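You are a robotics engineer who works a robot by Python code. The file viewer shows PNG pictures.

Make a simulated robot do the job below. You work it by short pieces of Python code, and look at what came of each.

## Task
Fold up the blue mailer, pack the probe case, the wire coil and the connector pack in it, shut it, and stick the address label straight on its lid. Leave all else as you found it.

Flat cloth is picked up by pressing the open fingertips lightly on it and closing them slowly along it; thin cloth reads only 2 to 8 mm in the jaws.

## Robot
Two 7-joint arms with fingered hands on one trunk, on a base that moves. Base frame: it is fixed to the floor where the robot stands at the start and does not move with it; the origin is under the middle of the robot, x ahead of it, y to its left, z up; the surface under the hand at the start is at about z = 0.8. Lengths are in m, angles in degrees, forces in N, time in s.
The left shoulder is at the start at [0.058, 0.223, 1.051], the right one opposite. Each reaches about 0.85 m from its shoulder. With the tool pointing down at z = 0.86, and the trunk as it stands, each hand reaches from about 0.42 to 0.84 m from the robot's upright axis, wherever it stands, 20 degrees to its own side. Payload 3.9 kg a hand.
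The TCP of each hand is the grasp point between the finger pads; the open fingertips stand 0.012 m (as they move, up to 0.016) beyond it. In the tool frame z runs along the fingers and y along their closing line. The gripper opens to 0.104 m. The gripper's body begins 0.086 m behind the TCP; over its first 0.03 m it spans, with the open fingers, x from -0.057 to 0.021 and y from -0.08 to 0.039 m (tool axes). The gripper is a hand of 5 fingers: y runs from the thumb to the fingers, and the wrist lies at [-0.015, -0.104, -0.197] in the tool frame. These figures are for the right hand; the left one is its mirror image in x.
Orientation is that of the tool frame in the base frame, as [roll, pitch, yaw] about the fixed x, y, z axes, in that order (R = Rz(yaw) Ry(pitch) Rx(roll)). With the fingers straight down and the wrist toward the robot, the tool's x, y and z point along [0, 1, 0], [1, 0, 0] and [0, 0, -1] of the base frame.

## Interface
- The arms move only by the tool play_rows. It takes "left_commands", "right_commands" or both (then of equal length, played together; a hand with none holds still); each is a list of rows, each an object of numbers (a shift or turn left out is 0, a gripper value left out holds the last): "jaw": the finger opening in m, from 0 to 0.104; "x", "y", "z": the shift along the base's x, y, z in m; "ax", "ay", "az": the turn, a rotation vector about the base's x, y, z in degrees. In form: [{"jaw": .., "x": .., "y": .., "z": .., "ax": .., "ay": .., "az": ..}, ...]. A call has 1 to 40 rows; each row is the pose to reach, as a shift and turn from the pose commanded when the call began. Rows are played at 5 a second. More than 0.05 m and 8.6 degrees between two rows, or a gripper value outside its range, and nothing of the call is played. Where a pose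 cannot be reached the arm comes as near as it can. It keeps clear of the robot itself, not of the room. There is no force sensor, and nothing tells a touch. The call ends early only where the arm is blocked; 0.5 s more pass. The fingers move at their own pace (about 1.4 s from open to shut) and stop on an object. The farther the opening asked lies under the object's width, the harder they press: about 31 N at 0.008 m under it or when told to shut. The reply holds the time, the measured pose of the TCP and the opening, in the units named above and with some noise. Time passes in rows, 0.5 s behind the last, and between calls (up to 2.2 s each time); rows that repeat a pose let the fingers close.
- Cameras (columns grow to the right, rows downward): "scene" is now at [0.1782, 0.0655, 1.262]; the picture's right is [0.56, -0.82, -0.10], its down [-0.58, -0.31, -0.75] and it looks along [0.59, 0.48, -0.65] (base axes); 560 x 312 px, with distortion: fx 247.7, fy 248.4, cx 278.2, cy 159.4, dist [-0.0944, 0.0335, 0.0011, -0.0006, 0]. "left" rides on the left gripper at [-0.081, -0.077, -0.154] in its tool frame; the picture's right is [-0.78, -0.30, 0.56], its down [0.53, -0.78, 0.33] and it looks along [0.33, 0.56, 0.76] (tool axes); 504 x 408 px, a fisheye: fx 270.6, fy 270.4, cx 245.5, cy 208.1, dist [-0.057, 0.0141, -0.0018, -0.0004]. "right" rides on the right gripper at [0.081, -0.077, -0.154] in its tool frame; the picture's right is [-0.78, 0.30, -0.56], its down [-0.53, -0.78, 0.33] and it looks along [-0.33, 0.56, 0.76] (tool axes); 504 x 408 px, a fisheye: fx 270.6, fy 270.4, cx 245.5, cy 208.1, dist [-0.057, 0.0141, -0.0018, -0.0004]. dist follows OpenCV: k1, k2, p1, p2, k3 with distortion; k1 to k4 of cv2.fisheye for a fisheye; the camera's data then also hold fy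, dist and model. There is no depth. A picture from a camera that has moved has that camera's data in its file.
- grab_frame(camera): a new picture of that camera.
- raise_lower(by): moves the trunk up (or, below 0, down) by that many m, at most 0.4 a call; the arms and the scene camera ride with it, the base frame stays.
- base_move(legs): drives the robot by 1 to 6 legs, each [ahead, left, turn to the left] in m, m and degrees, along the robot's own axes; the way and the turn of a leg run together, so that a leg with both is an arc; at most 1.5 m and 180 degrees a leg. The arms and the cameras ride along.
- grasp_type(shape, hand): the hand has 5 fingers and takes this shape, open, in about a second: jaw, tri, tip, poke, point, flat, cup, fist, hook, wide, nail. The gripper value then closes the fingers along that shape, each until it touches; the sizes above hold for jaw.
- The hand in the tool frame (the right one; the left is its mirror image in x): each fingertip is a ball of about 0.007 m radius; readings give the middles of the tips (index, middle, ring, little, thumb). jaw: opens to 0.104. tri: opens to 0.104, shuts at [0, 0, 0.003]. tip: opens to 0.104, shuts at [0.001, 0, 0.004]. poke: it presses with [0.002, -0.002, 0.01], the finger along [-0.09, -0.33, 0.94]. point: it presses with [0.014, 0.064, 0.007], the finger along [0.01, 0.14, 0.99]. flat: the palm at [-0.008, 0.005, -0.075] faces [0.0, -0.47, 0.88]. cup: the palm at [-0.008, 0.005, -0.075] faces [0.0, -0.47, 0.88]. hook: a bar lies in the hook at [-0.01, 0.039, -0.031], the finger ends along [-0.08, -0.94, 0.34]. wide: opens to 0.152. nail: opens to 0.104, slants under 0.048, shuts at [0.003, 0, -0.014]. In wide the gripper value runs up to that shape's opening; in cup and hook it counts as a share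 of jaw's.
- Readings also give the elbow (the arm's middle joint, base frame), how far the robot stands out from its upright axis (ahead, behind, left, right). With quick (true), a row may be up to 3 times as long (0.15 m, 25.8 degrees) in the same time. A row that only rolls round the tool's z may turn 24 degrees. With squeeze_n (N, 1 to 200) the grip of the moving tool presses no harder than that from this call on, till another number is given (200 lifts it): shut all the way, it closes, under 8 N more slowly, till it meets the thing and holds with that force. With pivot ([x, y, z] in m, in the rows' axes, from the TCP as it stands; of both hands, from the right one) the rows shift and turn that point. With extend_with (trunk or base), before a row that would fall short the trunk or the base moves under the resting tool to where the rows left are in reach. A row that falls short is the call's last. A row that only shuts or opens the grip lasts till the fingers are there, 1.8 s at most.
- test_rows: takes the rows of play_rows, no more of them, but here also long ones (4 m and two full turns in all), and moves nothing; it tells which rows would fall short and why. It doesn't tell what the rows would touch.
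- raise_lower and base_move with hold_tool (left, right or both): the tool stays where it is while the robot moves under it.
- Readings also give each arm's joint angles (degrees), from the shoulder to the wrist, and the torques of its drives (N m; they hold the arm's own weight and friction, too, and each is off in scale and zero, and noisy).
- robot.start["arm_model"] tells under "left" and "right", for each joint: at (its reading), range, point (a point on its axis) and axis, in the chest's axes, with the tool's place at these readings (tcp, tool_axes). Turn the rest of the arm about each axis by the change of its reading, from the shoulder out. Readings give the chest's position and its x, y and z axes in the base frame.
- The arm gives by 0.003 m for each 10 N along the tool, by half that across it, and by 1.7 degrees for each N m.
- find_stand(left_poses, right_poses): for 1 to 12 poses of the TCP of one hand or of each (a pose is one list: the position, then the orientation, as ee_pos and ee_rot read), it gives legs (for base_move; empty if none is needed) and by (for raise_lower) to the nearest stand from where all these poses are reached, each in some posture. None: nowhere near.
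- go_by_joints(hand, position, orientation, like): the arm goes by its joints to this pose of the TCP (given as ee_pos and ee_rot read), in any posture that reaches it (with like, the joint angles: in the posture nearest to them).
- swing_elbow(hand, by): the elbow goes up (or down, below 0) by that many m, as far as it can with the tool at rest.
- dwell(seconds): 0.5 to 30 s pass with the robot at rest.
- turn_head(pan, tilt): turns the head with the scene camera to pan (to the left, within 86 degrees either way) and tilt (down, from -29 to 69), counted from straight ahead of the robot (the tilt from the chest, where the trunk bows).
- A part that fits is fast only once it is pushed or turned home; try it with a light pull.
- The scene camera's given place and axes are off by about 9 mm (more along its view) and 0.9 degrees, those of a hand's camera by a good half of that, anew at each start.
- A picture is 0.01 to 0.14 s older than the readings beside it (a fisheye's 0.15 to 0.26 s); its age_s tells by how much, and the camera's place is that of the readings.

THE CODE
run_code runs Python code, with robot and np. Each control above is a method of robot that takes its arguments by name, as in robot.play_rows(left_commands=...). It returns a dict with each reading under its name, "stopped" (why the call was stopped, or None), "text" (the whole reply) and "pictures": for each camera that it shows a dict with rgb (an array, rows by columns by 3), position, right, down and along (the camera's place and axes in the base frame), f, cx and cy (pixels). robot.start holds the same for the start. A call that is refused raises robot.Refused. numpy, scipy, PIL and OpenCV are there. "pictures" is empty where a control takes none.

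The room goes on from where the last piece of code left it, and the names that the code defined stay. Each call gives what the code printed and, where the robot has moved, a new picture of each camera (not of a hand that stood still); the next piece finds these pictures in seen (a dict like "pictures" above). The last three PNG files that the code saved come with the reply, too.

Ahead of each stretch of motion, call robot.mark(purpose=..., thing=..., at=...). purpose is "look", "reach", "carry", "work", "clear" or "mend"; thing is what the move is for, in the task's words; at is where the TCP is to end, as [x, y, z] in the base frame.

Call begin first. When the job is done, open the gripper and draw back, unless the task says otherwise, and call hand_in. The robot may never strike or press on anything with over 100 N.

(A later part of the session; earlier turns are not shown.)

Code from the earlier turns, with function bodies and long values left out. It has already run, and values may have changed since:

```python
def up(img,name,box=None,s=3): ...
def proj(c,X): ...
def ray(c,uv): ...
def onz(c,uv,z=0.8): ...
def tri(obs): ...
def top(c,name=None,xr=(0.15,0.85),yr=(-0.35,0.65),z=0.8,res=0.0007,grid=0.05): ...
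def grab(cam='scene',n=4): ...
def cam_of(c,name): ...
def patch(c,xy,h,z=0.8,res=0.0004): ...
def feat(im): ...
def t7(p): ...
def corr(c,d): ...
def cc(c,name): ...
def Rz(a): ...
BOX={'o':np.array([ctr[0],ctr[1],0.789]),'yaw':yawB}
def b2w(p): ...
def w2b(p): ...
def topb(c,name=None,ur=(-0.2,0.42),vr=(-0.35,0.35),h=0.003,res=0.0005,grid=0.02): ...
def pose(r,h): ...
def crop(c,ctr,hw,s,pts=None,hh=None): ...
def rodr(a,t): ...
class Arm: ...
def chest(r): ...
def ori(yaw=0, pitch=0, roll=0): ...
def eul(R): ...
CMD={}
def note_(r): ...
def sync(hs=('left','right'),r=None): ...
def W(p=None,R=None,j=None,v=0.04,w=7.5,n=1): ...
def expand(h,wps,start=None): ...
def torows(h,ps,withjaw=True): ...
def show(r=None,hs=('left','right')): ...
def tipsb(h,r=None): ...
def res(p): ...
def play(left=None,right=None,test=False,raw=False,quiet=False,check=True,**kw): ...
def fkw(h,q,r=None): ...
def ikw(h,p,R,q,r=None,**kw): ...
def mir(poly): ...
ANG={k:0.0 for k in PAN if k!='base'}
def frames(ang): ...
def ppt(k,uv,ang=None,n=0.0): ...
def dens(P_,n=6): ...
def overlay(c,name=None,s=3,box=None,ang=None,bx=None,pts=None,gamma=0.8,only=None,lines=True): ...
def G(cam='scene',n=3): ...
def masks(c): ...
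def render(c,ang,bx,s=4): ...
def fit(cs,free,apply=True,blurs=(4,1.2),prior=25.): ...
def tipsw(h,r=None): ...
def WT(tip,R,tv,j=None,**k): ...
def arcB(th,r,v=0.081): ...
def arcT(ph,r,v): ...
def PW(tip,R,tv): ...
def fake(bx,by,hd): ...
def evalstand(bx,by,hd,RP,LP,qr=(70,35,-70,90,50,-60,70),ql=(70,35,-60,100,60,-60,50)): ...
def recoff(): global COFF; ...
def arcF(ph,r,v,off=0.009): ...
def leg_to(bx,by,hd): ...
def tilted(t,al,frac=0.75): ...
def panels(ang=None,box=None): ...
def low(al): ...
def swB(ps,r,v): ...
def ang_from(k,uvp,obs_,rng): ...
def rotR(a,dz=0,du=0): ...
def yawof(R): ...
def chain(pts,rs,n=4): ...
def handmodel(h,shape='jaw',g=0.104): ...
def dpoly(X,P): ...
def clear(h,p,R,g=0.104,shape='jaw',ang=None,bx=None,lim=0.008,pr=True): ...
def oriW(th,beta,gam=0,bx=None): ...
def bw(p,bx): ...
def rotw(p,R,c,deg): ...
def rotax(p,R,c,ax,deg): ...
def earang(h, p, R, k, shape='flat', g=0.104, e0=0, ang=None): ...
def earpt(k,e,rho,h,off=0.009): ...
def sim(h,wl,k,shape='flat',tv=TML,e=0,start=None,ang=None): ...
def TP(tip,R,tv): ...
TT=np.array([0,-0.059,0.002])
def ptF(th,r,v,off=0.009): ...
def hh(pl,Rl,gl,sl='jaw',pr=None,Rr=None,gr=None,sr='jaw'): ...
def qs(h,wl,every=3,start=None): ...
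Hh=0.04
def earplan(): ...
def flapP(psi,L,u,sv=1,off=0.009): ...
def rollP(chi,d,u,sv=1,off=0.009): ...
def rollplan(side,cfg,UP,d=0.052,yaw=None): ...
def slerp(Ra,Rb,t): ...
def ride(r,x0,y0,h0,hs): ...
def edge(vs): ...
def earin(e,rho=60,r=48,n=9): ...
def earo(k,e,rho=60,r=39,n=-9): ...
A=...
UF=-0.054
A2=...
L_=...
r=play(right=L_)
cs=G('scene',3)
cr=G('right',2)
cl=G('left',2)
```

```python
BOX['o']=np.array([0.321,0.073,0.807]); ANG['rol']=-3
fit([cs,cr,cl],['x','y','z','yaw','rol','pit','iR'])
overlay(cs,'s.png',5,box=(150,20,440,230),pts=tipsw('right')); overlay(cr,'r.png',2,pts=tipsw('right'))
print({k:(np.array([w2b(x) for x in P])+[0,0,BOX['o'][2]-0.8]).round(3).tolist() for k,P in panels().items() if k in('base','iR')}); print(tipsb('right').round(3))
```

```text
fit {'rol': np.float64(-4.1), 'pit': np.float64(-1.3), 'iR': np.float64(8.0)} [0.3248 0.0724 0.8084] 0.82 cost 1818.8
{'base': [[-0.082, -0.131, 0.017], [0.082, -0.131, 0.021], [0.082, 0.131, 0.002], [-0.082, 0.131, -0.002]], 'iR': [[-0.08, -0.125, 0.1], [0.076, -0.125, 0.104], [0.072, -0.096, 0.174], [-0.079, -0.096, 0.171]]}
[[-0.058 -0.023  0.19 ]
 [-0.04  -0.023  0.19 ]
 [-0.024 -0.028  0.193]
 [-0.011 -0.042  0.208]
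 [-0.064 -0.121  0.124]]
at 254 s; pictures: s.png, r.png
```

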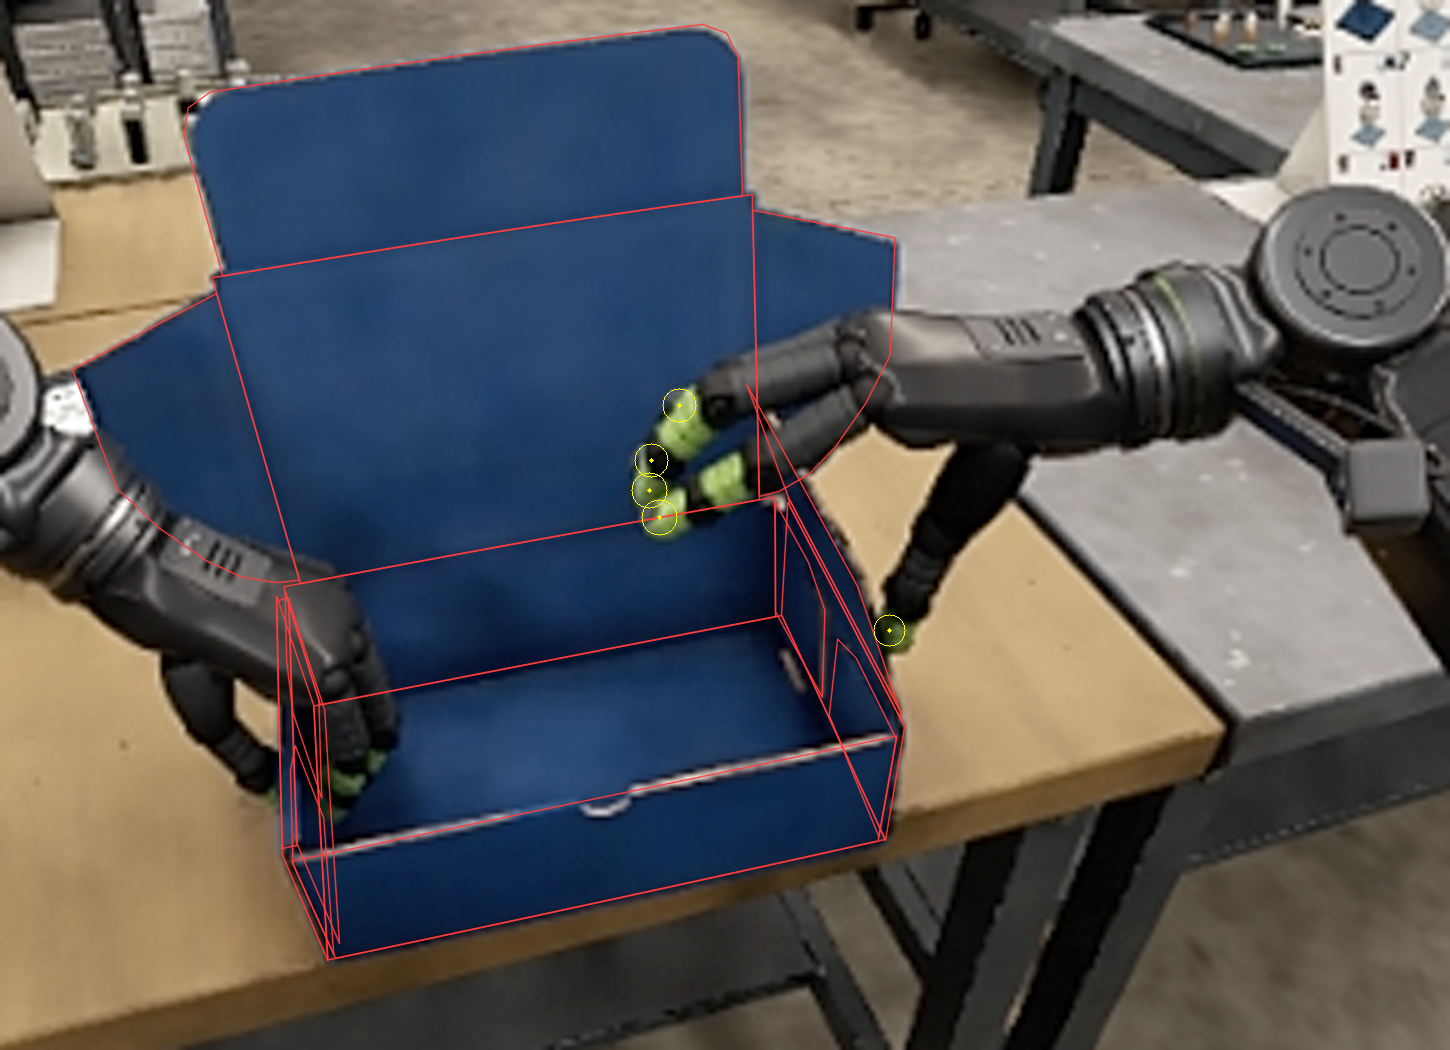

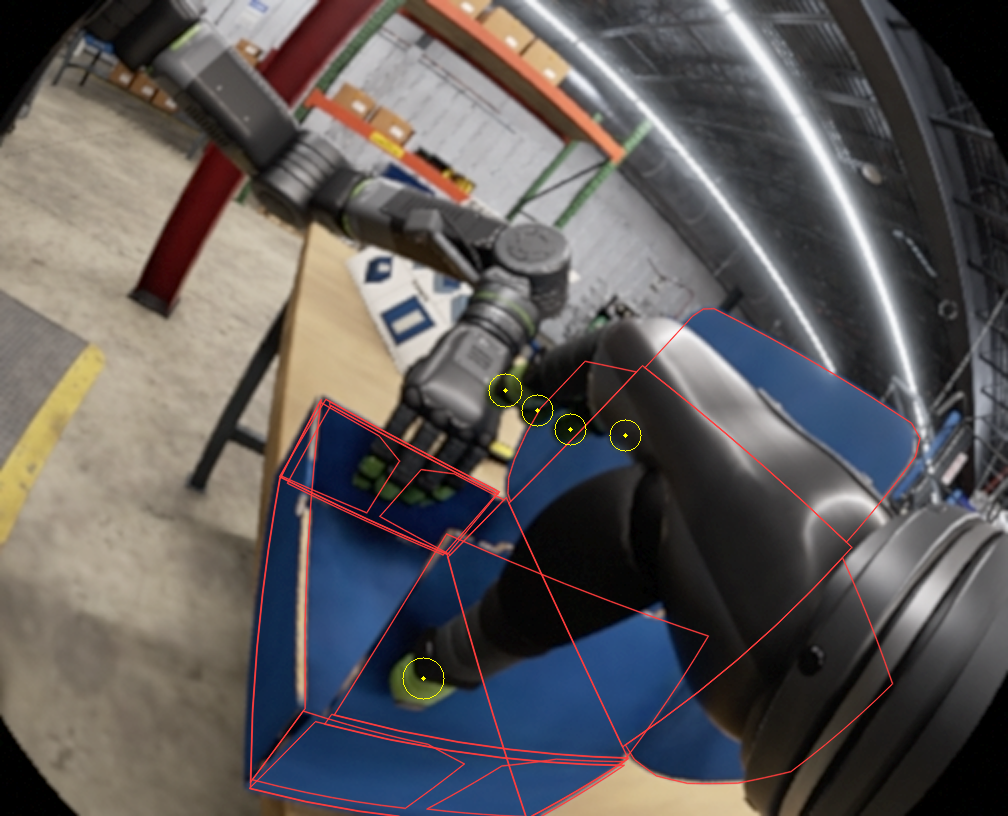

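```python
BOX['o']=np.array([0.3225,0.0725,0.8]); ANG.update(rol=0,pit=0)
wl=[WT(rollP(ch,d,u,-1)+[0,dv,dh],ori(85,pi),TT) for ch,pi,d,u,dv,dh in ((34,35,0.04,-0.058,0.004,0.013),(52,34,0.043,-0.056,0.003,0.009),(70,33,0.046,-0.054,0.002,0.005),(87,32,0.049,-0.052,0.001,0.002),(103,31,0.051,-0.051,0,0),(118,30,0.052,-0.05,0,0))]
print([w2b(w['p']+w['R']@TT).round(3) for w in wl]); print(hh(*CMD['left'][:2],0.01,pr=wl[-1]['p'],Rr=wl[-1]['R'],gr=0.104))
robot.mark(purpose='work',thing='blue mailer right side flap',at=[float(x) for x in wl[-1]['p']])
r=play(right=wl)
ANG.update(oR=89,sR=60,iR=60)
cs=G('scene',3); cr=G('right',2); cl=G('left',2); fit([cs],['x','y','yaw']); overlay(cs,'s.png',5,box=(150,20,440,230),pts=tipsw('right')); overlay(cr,'r.png',2,pts=tipsw('right')); overlay(cl,'l.png',4,box=(80,0,350,240),gamma=0.6,lines=False)
```

```text
[array([-0.058, -0.109,  0.13 ]), array([-0.056, -0.097,  0.122]), array([-0.054, -0.086,  0.108]), array([-0.052, -0.079,  0.093]), array([-0.051, -0.076,  0.076]), array([-0.05 , -0.078,  0.063])]
0.062
rows 6 t 255.6
right box [-46.5 -28.5  96.3] err mm [-0.9 -0.6  2.5] deg [-0.2  0.2  0.3] w 0.099 q [71.6, 26.3, -44.0, 73.2, 113.2, -75.6, -61.1] tq [15.12, 2.67, 4.0, 3.32, 0.33, 0.69, -0.02]
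fit {} [0.3213 0.0742 0.8   ] 0.8 cost 913.8
at 256 s; pictures: scene, right, s.png, r.png, l.png
```

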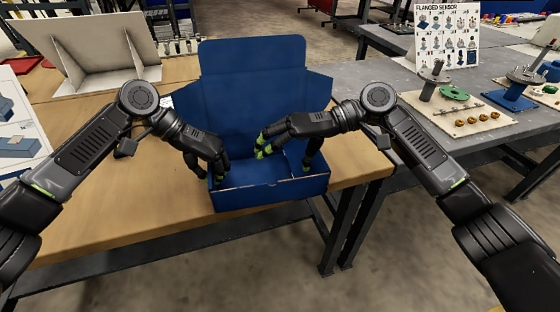

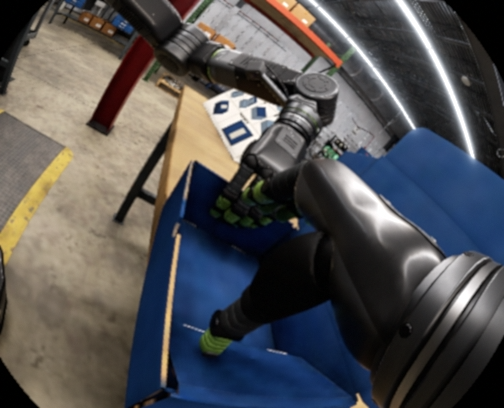

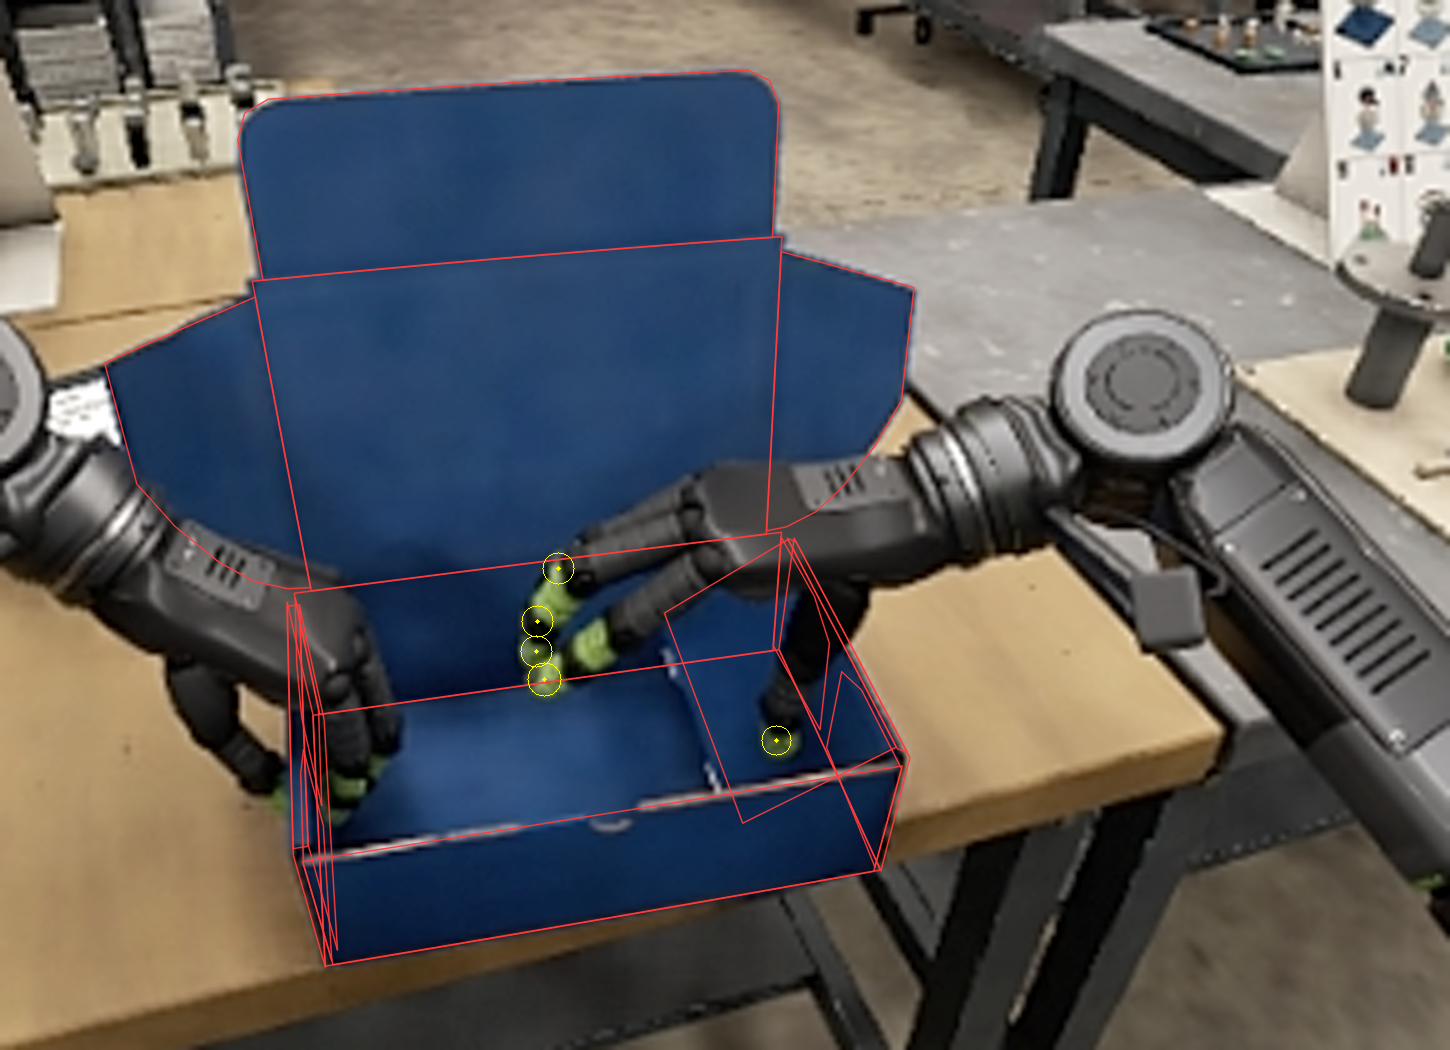

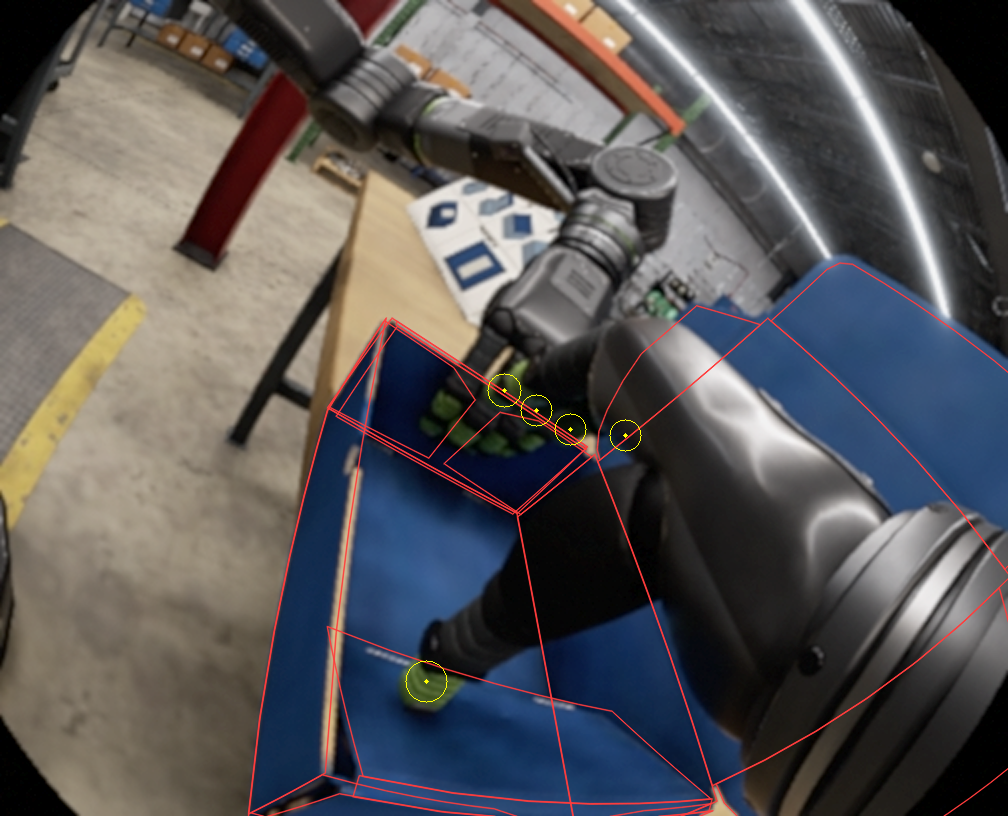

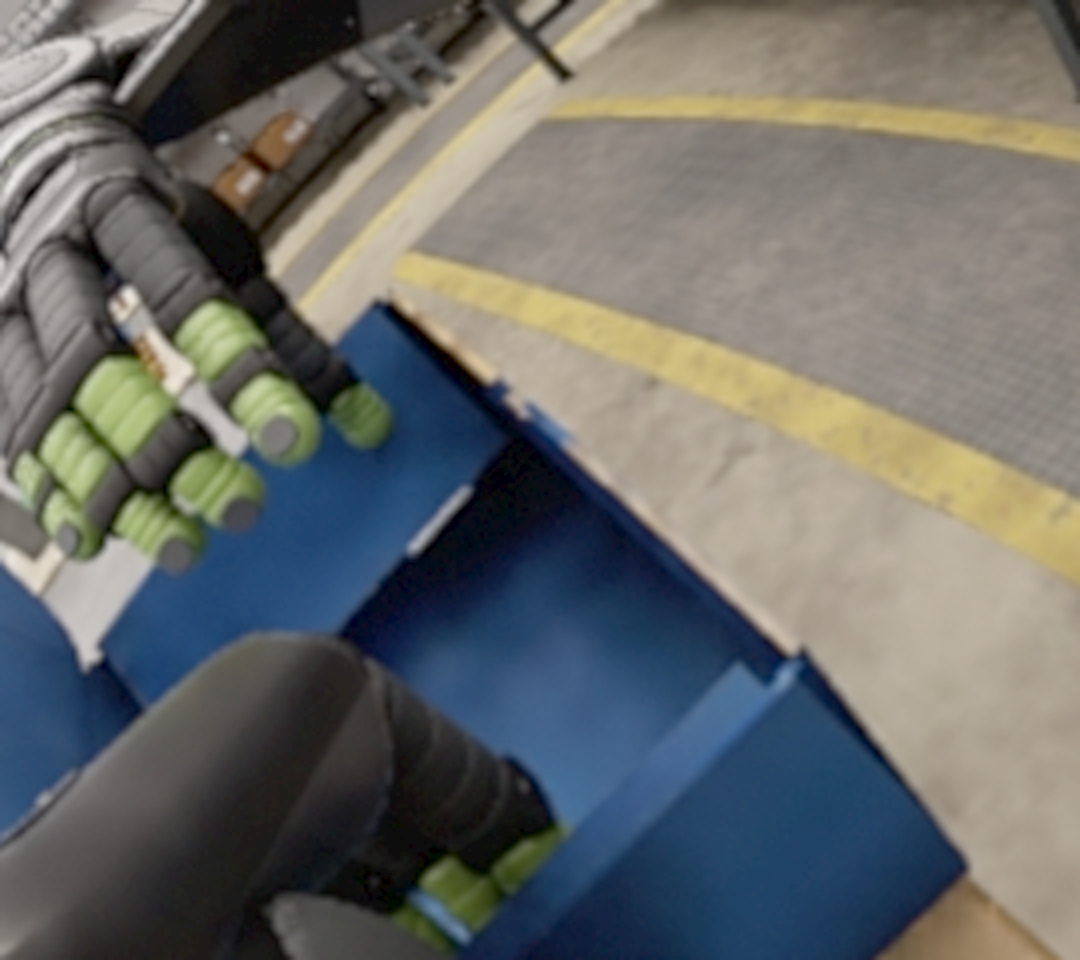

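```python
UP=-0.02
wl=[WT([-0.047,-0.078,0.095],ori(85,31),TT,v=0.02),WT([-0.04,-0.108,0.138],ori(86,33),TT,v=0.03),WT([-0.032,-0.17,0.143],ori(87,37),TT),WT([UP,-0.218,0.085],ori(88,42),TT)]
robot.mark(purpose='reach',thing='blue mailer right side wall',at=[float(x) for x in wl[-1]['p']])
r=play(right=wl)
ANG.update(oR=61,sR=36,iR=36,eFR=85,eBR=87)
cs=G('scene',3); cr=G('right',2); cl=G('left',2); fit([cs],['x','y','yaw']); overlay(cs,'s.png',5,box=(150,20,440,230),pts=tipsw('right')); overlay(cr,'r.png',2,pts=tipsw('right')); overlay(cl,'l.png',4,box=(80,0,350,240),gamma=0.6)
cfg=[(61,66,42,0.08),(63,71,41,0.07),(72,76,39,0.045),(81,82,36,0.028),(89,91,32,0.014),(90,105,27,0.004),(90,120,21,0.001),(90,135,15,0),(90,150,9,0),(90,163,4,0),(90,168,2,0)]
wl,angs=rollplan('R',cfg,UP); r=play(right=wl,test=True); qs('right',wl)
```

```text
rows 8 t 257.8
right box [ -19.4 -176.3  125.2] err mm [-0.9 -0.8 -0.8] deg [0.3 0.4 0.5] w 0.0981 q [80.9, 25.0, -33.6, 34.0, 121.4, -102.6, -83.7] tq [19.36, 1.75, 2.32, 5.27, 0.89, 0.28, 0.14]
fit {} [0.3213 0.0732 0.8   ] 0.63 cost 927.7
11 rows: right hand would fall short: row 1, 2 (row 1: the arm is stretched; short by 0.025 m and 1.0 degrees; another posture of the arm reaches the last pose; with extend_with the robot looks for a place from which the rows are in reach)
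right fingertips at the last pose, as now bent (base frame): [[0.295, 0.005, 0.833], [0.312, 0.008, 0.832], [0.329, 0.008, 0.835], [0.344, 0.005, 0.855], [0.303, -0.112, 0.831]]
0 [  80.   21.  -24.   26.  110. -108.  -89.] 0.0
3 [ 75.  23. -35.  44. 116. -97. -81.] 0.0
6 [ 80.  26. -52.  53. 115. -88. -76.] 0.0
9 [ 87.  27. -68.  58. 111. -84. -71.] 0.0
10 [ 88.  27. -70.  58. 110. -84. -71.] 0.0
at 258 s; pictures: scene, right, s.png, r.png, l.png
```

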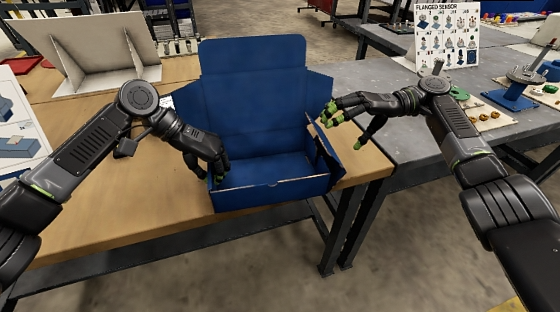

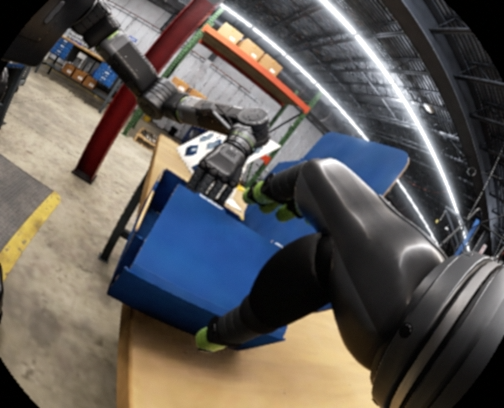

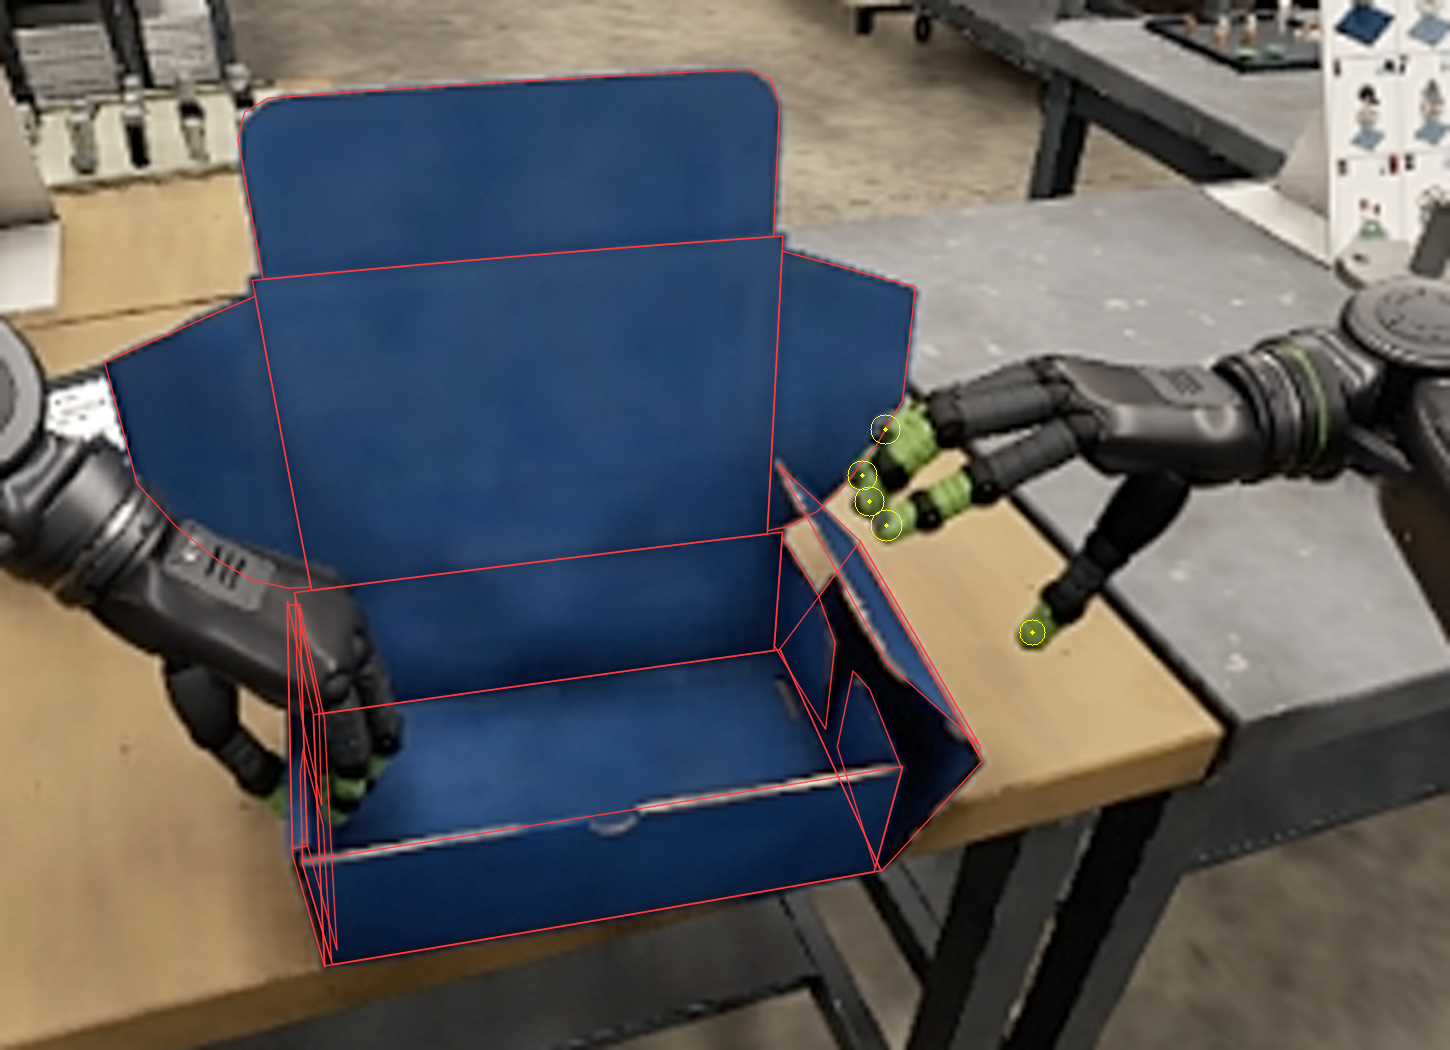

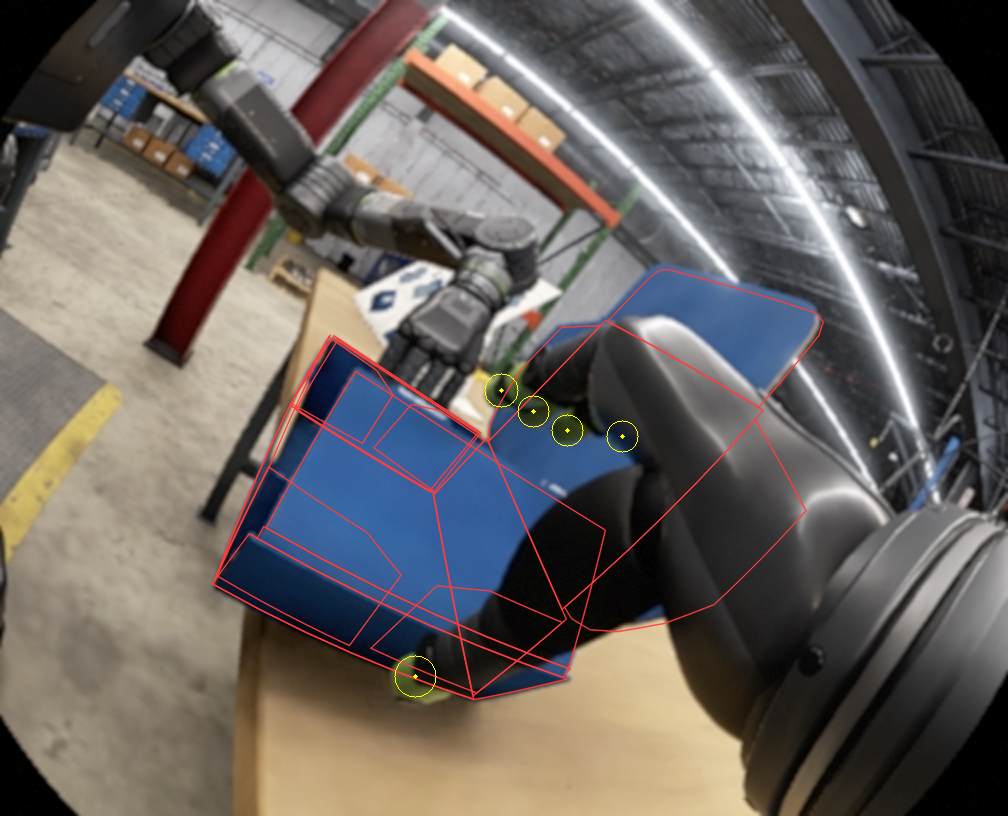

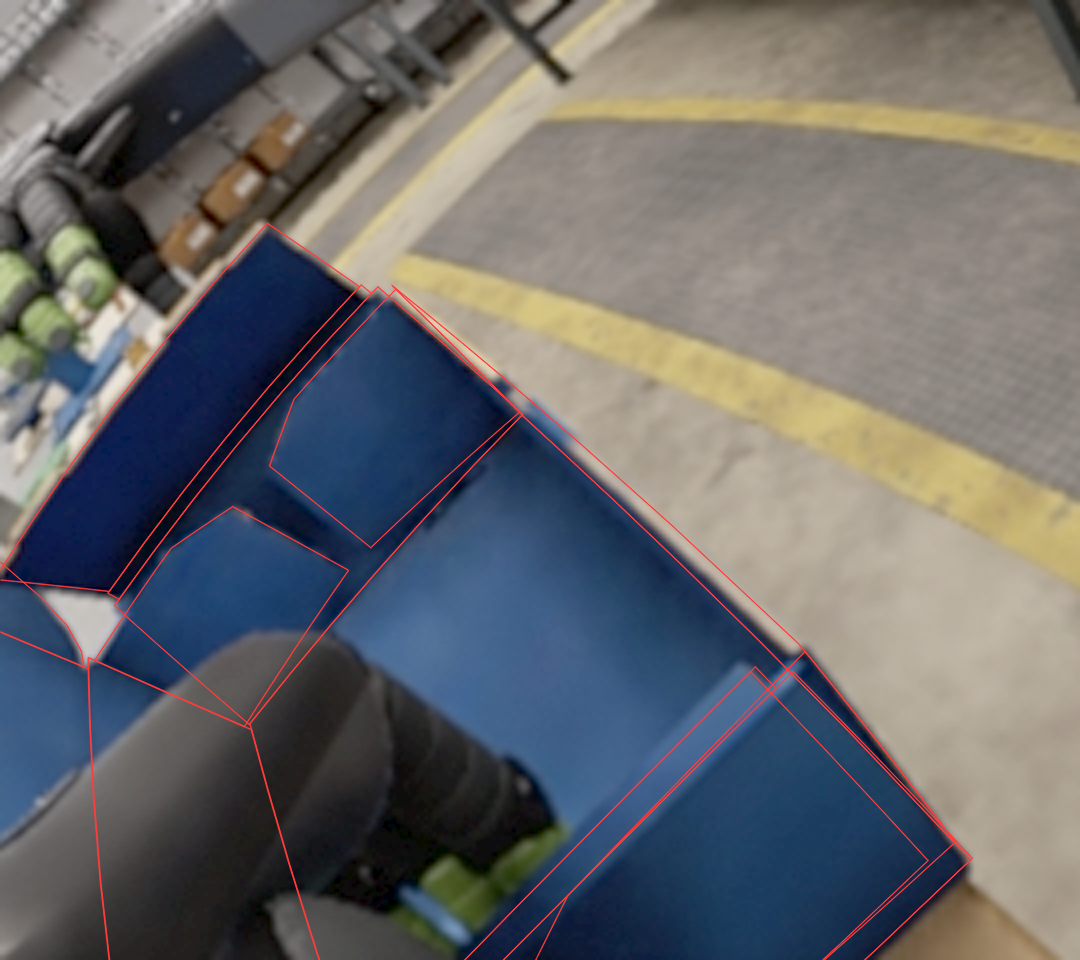

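```python
def rollplan(side,cfg,UP,d=0.052):
    sv=1 if side=='L' else -1; out=[]; angs=[]
    for a,ch,pi,gap,yw in cfg:
        A=dict(ANG); A.update({'o'+side:a,'s'+side:ch/2,'i'+side:ch/2})
        f=ppt('i'+side,(0,sv*(214.5+d*1000)),A,n=-8.5); f[0]=UP
        R=ori(-yw*sv,pi); vt=0.1395+gap
        g=float(np.clip((vt-sv*f[1])/np.cos(np.radians(pi))-0.014,0,0.104))
        out.append(W(b2w(f)-R@np.array([0,g/2+0.007,0.004]),R,g)); angs.append(A)
    return out,angs
cfg=[(61,68,38,0.08,82),(63,72,38,0.07,82),(72,76,37,0.045,84),(81,82,35,0.028,86),(89,91,32,0.014,88),(90,105,27,0.004,90),(90,120,21,0.001,90),(90,135,15,0,90),(90,150,9,0,90),(90,162,3,0,90),(90,170,0,0,90)]
wl,angs=rollplan('R',cfg,UP)
for w,g in zip(wl[:5],(0.09,0.085,0.08,0.08,0.076)): w['j']=g
wl[0]['n']=2; print([round(w['j'],3) for w in wl],w2b(wl[-1]['p']))
robot.mark(purpose='work',thing='blue mailer right side wall',at=[float(x) for x in wl[-1]['p']])
r=play(right=wl+[W(n=1)],squeeze_n=200); show(r,['left'])
ANG.update(oR=90,sR=81,iR=81,eFR=90,eBR=90)
cs=G('scene',3); cr=G('right',2); cl=G('left',3); fit([cs],['x','y','yaw']); overlay(cs,'s.png',5,box=(150,20,440,230),pts=tipsw('right')); overlay(cl,'l.png',6,box=(100,50,270,210),gamma=0.55,lines=False); overlay(cr,'r.png',2)
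print(tipsb('right').round(4),r['right_fingertips'])
```

```text
[0.09, 0.085, 0.08, 0.08, 0.076, 0.064, 0.055, 0.045, 0.034, 0.025, 0.018] [-0.02   -0.1236  0.0335]
rows 13 t 260.9
right box [ -20.1 -124.2   34.4] err mm [-0.1 -0.7  0.9] deg [0.2 0.1 0.4] w 0.0337 q [82.9, 24.6, -56.4, 58.2, 98.0, -89.7, -69.3] tq [18.47, 3.11, 4.08, 2.88, 0.15, 0.29, 0.17]
left box [-19.6 129.2  43.3] err mm [-2.7  0.2  1.2] deg [-0.4  0.2  0.1] w 0.0056 q [80.2, 31.7, -56.7, 73.9, 100.1, -85.3, -57.6] tq [15.63, 1.55, 4.91, 2.47, 0.35, 0.11, -0.06]
fit {} [0.3188 0.072  0.8   ] 0.6 cost 847.3
[[-0.0234 -0.1     0.0302]
 [-0.0061 -0.0977  0.0316]
 [ 0.0096 -0.0944  0.0341]
 [ 0.0246 -0.1008  0.048 ]
 [-0.0178 -0.1377  0.0336]] [[0.0057, 0.023, 0.0043], [-0.0116, 0.0252, 0.0029], [-0.0273, 0.0284, 0.0004], [-0.0423, 0.022, -0.0136], [0.0004, -0.0147, 0.0007]]
at 261 s; pictures: scene, right, s.png, l.png, r.png
```

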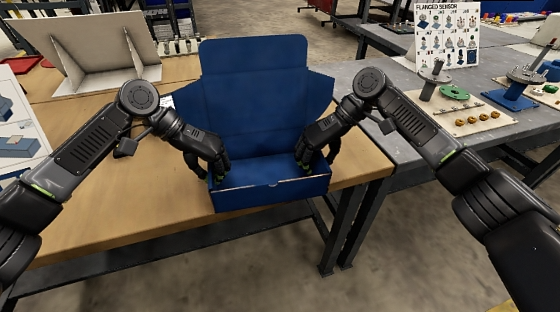

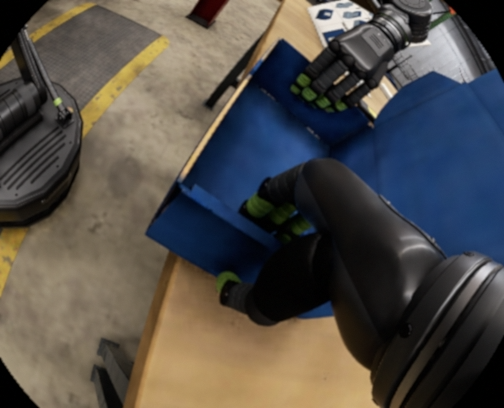

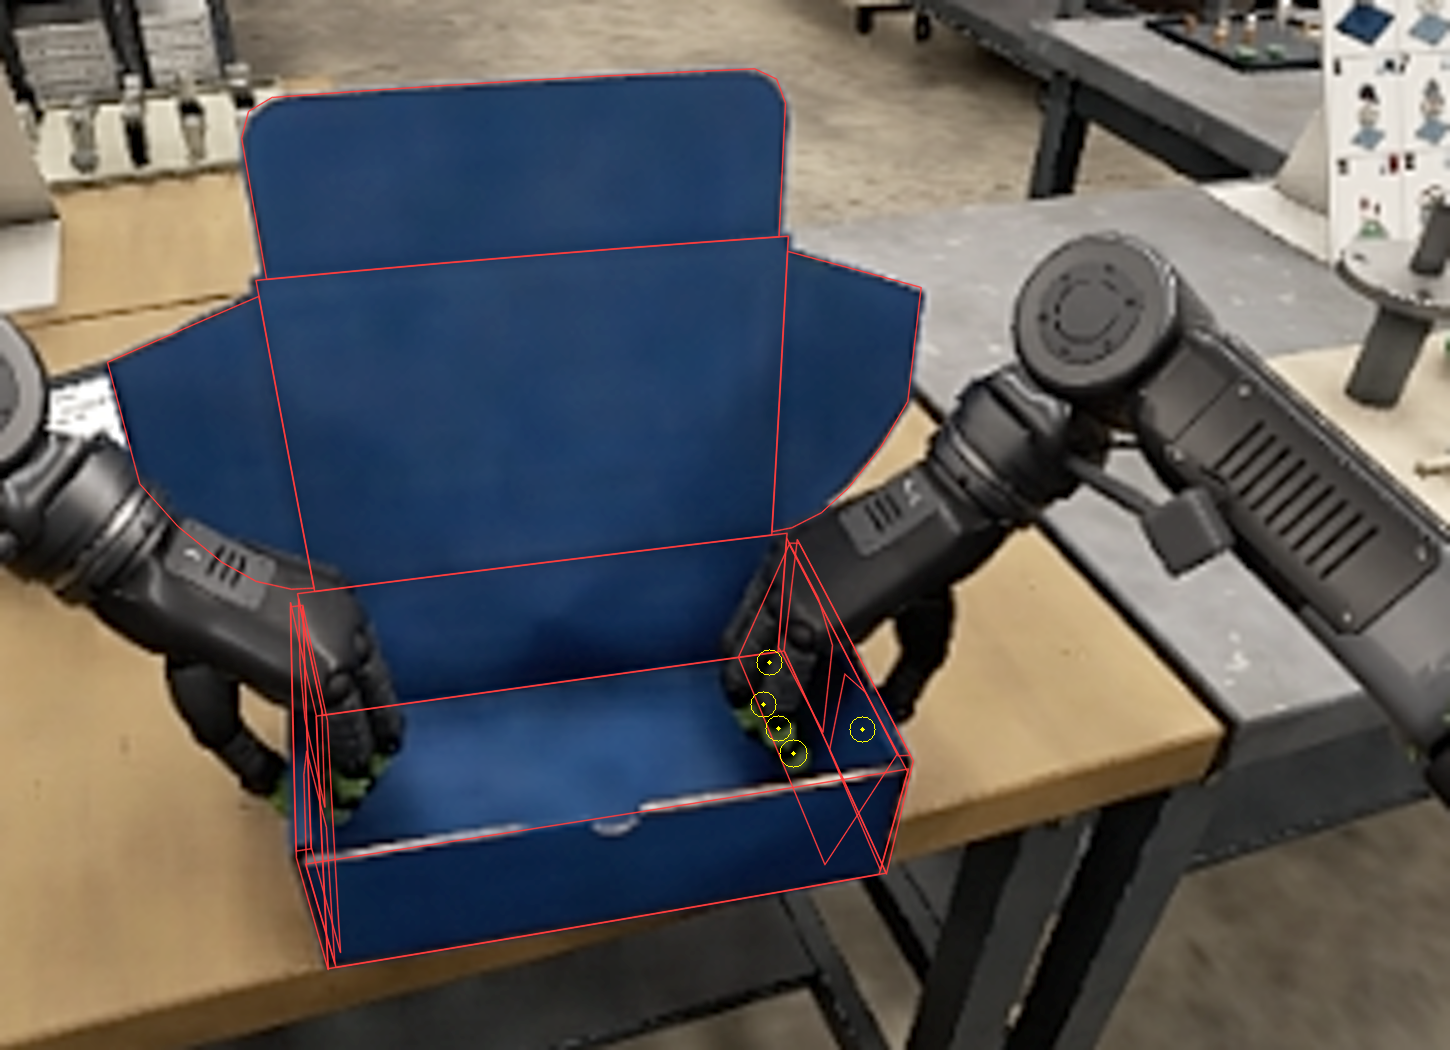

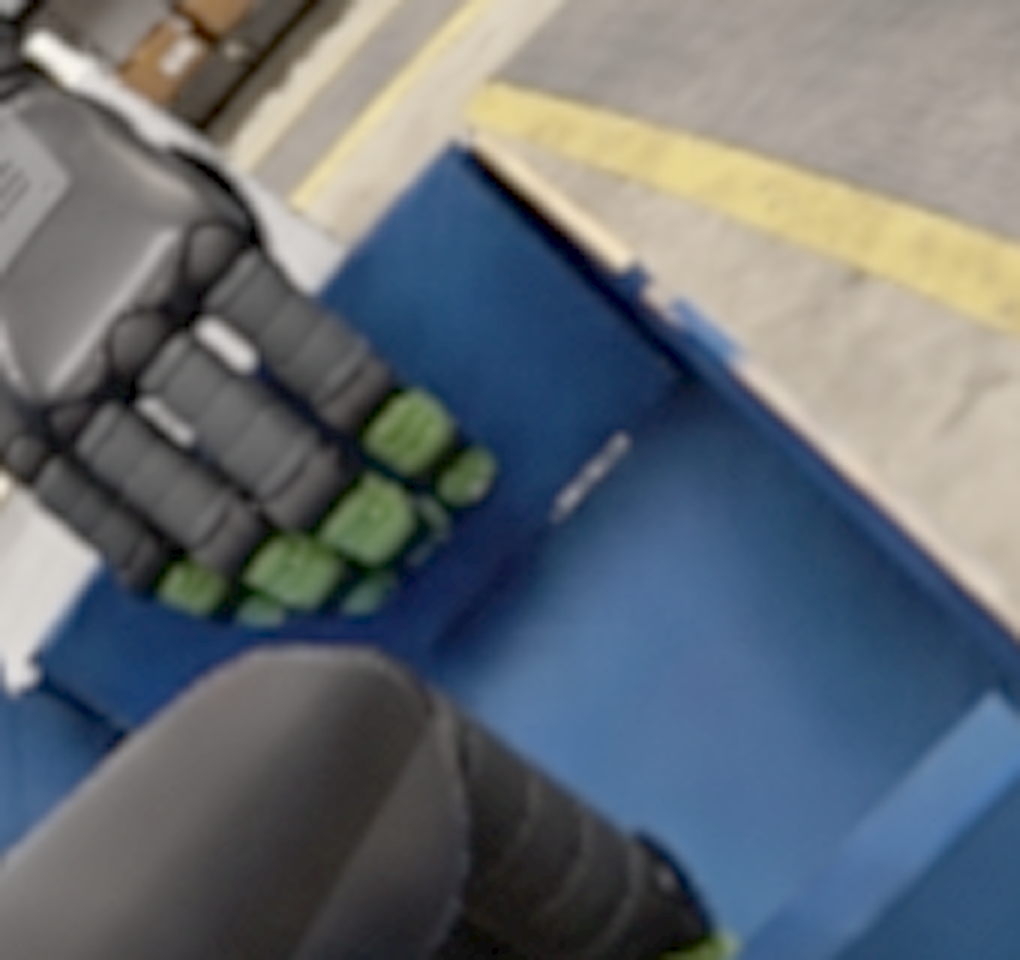

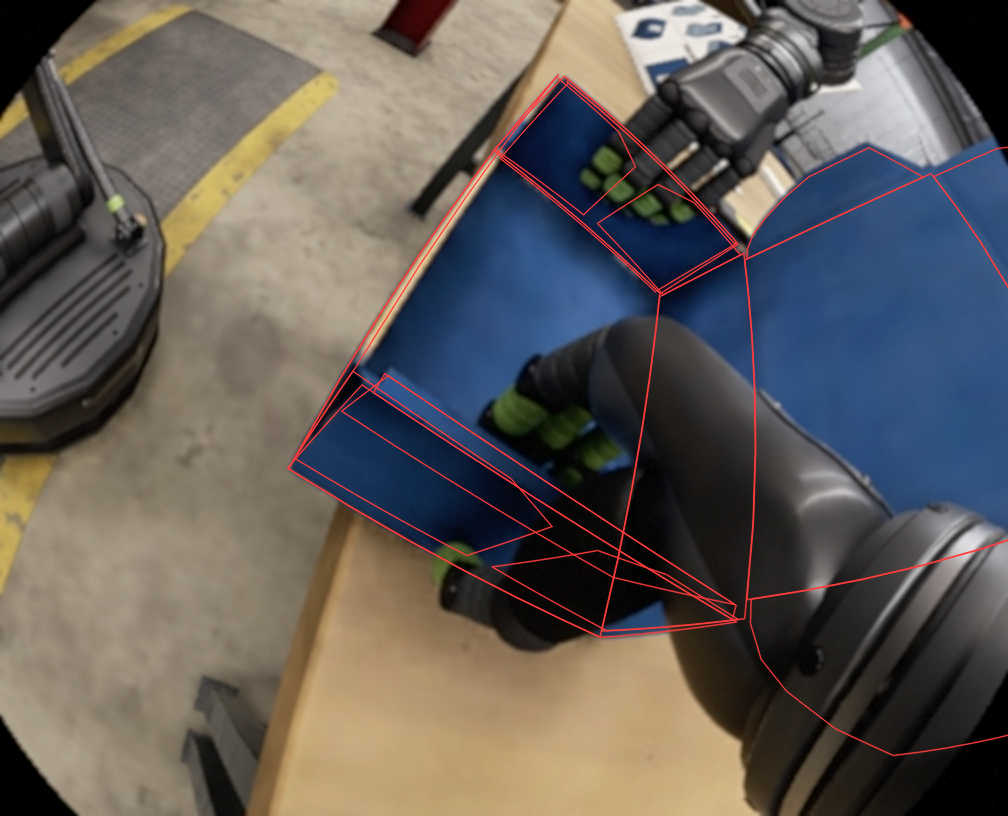

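```python
TH_=np.array([-0.02,-0.138,0.033])
def pinchpose(pi,ty): R=ori(90,pi); return W(b2w(TH_)-R@np.array([0,ty,0.001]),R,0.0)
wl=[pinchpose(2,-0.012),pinchpose(5,-0.010),pinchpose(8,-0.008),pinchpose(11,-0.007),pinchpose(14,-0.006),pinchpose(16,-0.006),W(n=2)]
r=play(right=wl); show(r,['left'])
cl=G('left',3); overlay(cl,'l.png',6,box=(100,50,270,210),gamma=0.55,lines=False)
print(tipsb('right').round(4),r['right_fingertips'])
```

```text
rows 8 t 263.2
right box [ -23.1 -134.3   35. ] err mm [-3.1 -1.8 -0.6] deg [-0.5  0.2  0.4] w 0.0151 q [77.7, 26.3, -48.1, 53.2, 107.1, -90.8, -77.5] tq [19.65, 3.39, 4.1, 2.5, 0.61, 0.53, 0.19]
left box [-17.5 129.7  41.7] err mm [-3.  -0.5 -0.4] deg [-0.4 -0.   0. ] w 0.0056 q [80.1, 31.7, -56.6, 73.9, 100.2, -85.2, -57.7] tq [16.14, 3.31, 5.21, 1.51, -0.08, -0.35, -0.1]
[[-0.0293 -0.121   0.0362]
 [-0.0124 -0.1187  0.0361]
 [ 0.0039 -0.1189  0.0393]
 [ 0.0196 -0.1202  0.0512]
 [-0.0233 -0.1382  0.0341]] [[0.0061, 0.0132, 0.0024], [-0.0109, 0.0153, 0.0031], [-0.0271, 0.0159, -0.0002], [-0.0428, 0.0177, -0.0121], [0.0002, -0.004, -0.0002]]
at 263 s; pictures: scene, right, l.png
```

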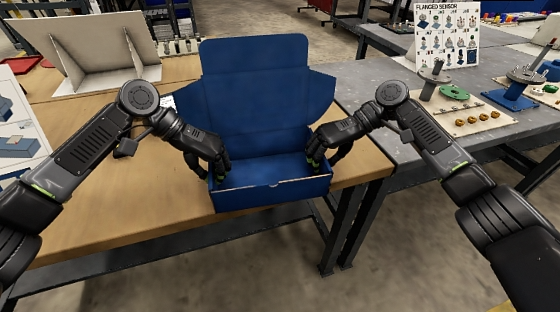

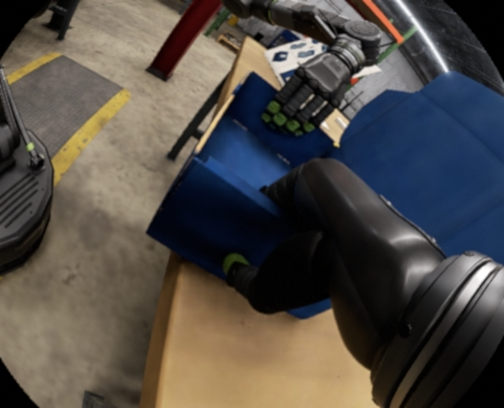

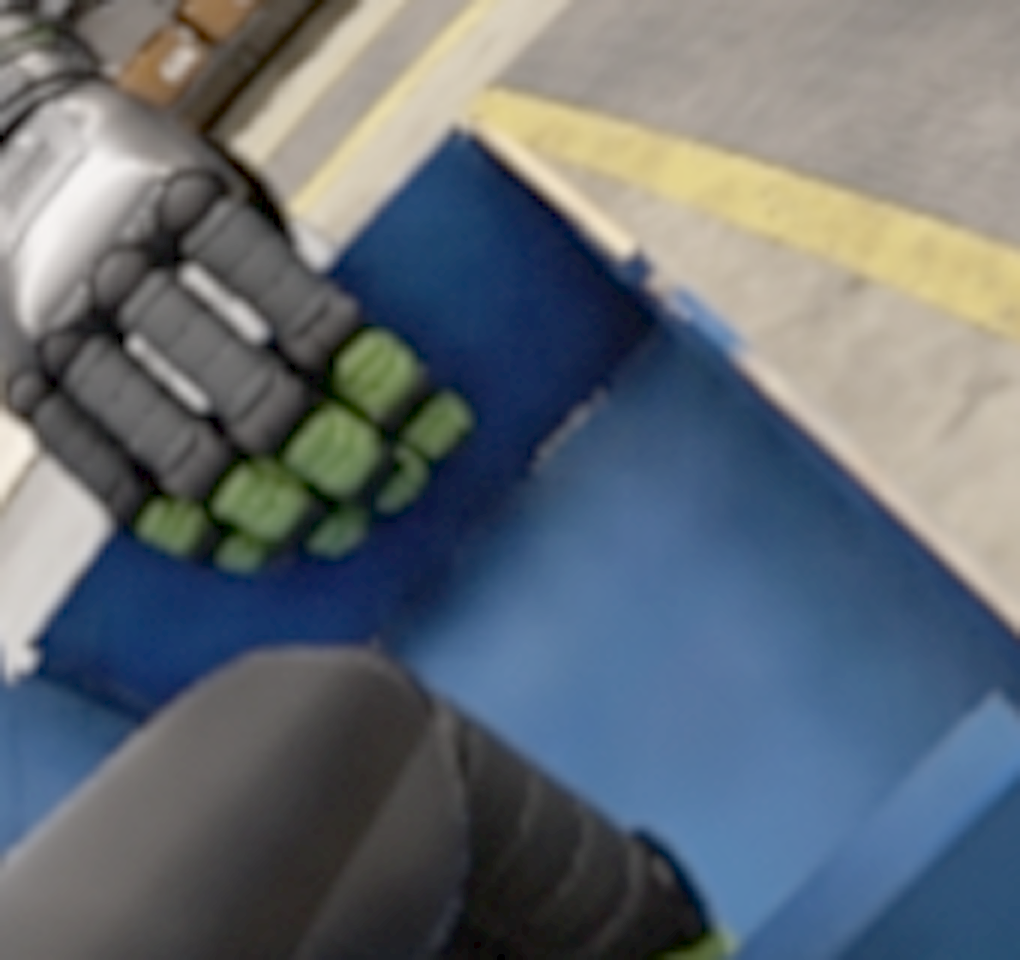

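```python
wl=[pinchpose(12,-0.005),pinchpose(7,-0.005),pinchpose(2,-0.005),pinchpose(-2,-0.005),W(n=1)]
r=play(right=wl); ANG.update(sR=90,iR=90)
cl=G('left',3); overlay(cl,'l.png',6,box=(100,50,270,210),gamma=0.55,lines=False)
print(tipsb('right').round(4),r['right_fingertips'])
cs=G('scene',3); fit([cs],['x','y','yaw'])
robot.mark(purpose='look',thing='wire coil',at=[float(x) for x in CMD['right'][0]])
r=note_(robot.turn_head(pan=36,tilt=28)); c1=G('scene',4); overlay(c1,'s.png',3,lines=False)
```

```text
rows 5 t 264.7
right box [ -23.  -134.1   34.7] err mm [-3.  -1.2  0.9] deg [0.3 0.  0.3] w 0.0105 q [83.2, 26.0, -57.5, 60.0, 97.5, -89.9, -68.7] tq [19.63, 4.63, 4.46, 0.95, -0.42, 0.12, 0.09]
[[-0.0251 -0.1218  0.0313]
 [-0.0118 -0.1218  0.0316]
 [ 0.0036 -0.1211  0.0355]
 [ 0.0201 -0.1205  0.0476]
 [-0.0205 -0.1391  0.0342]] [[0.002, 0.0124, 0.003], [-0.0113, 0.0124, 0.0027], [-0.0267, 0.0129, -0.0012], [-0.0432, 0.013, -0.0133], [-0.0025, -0.005, 0.0006]]
fit {} [0.3193 0.0689 0.8   ] 0.28 cost 903.7
at 266 s; pictures: scene, right, l.png, s.png
```

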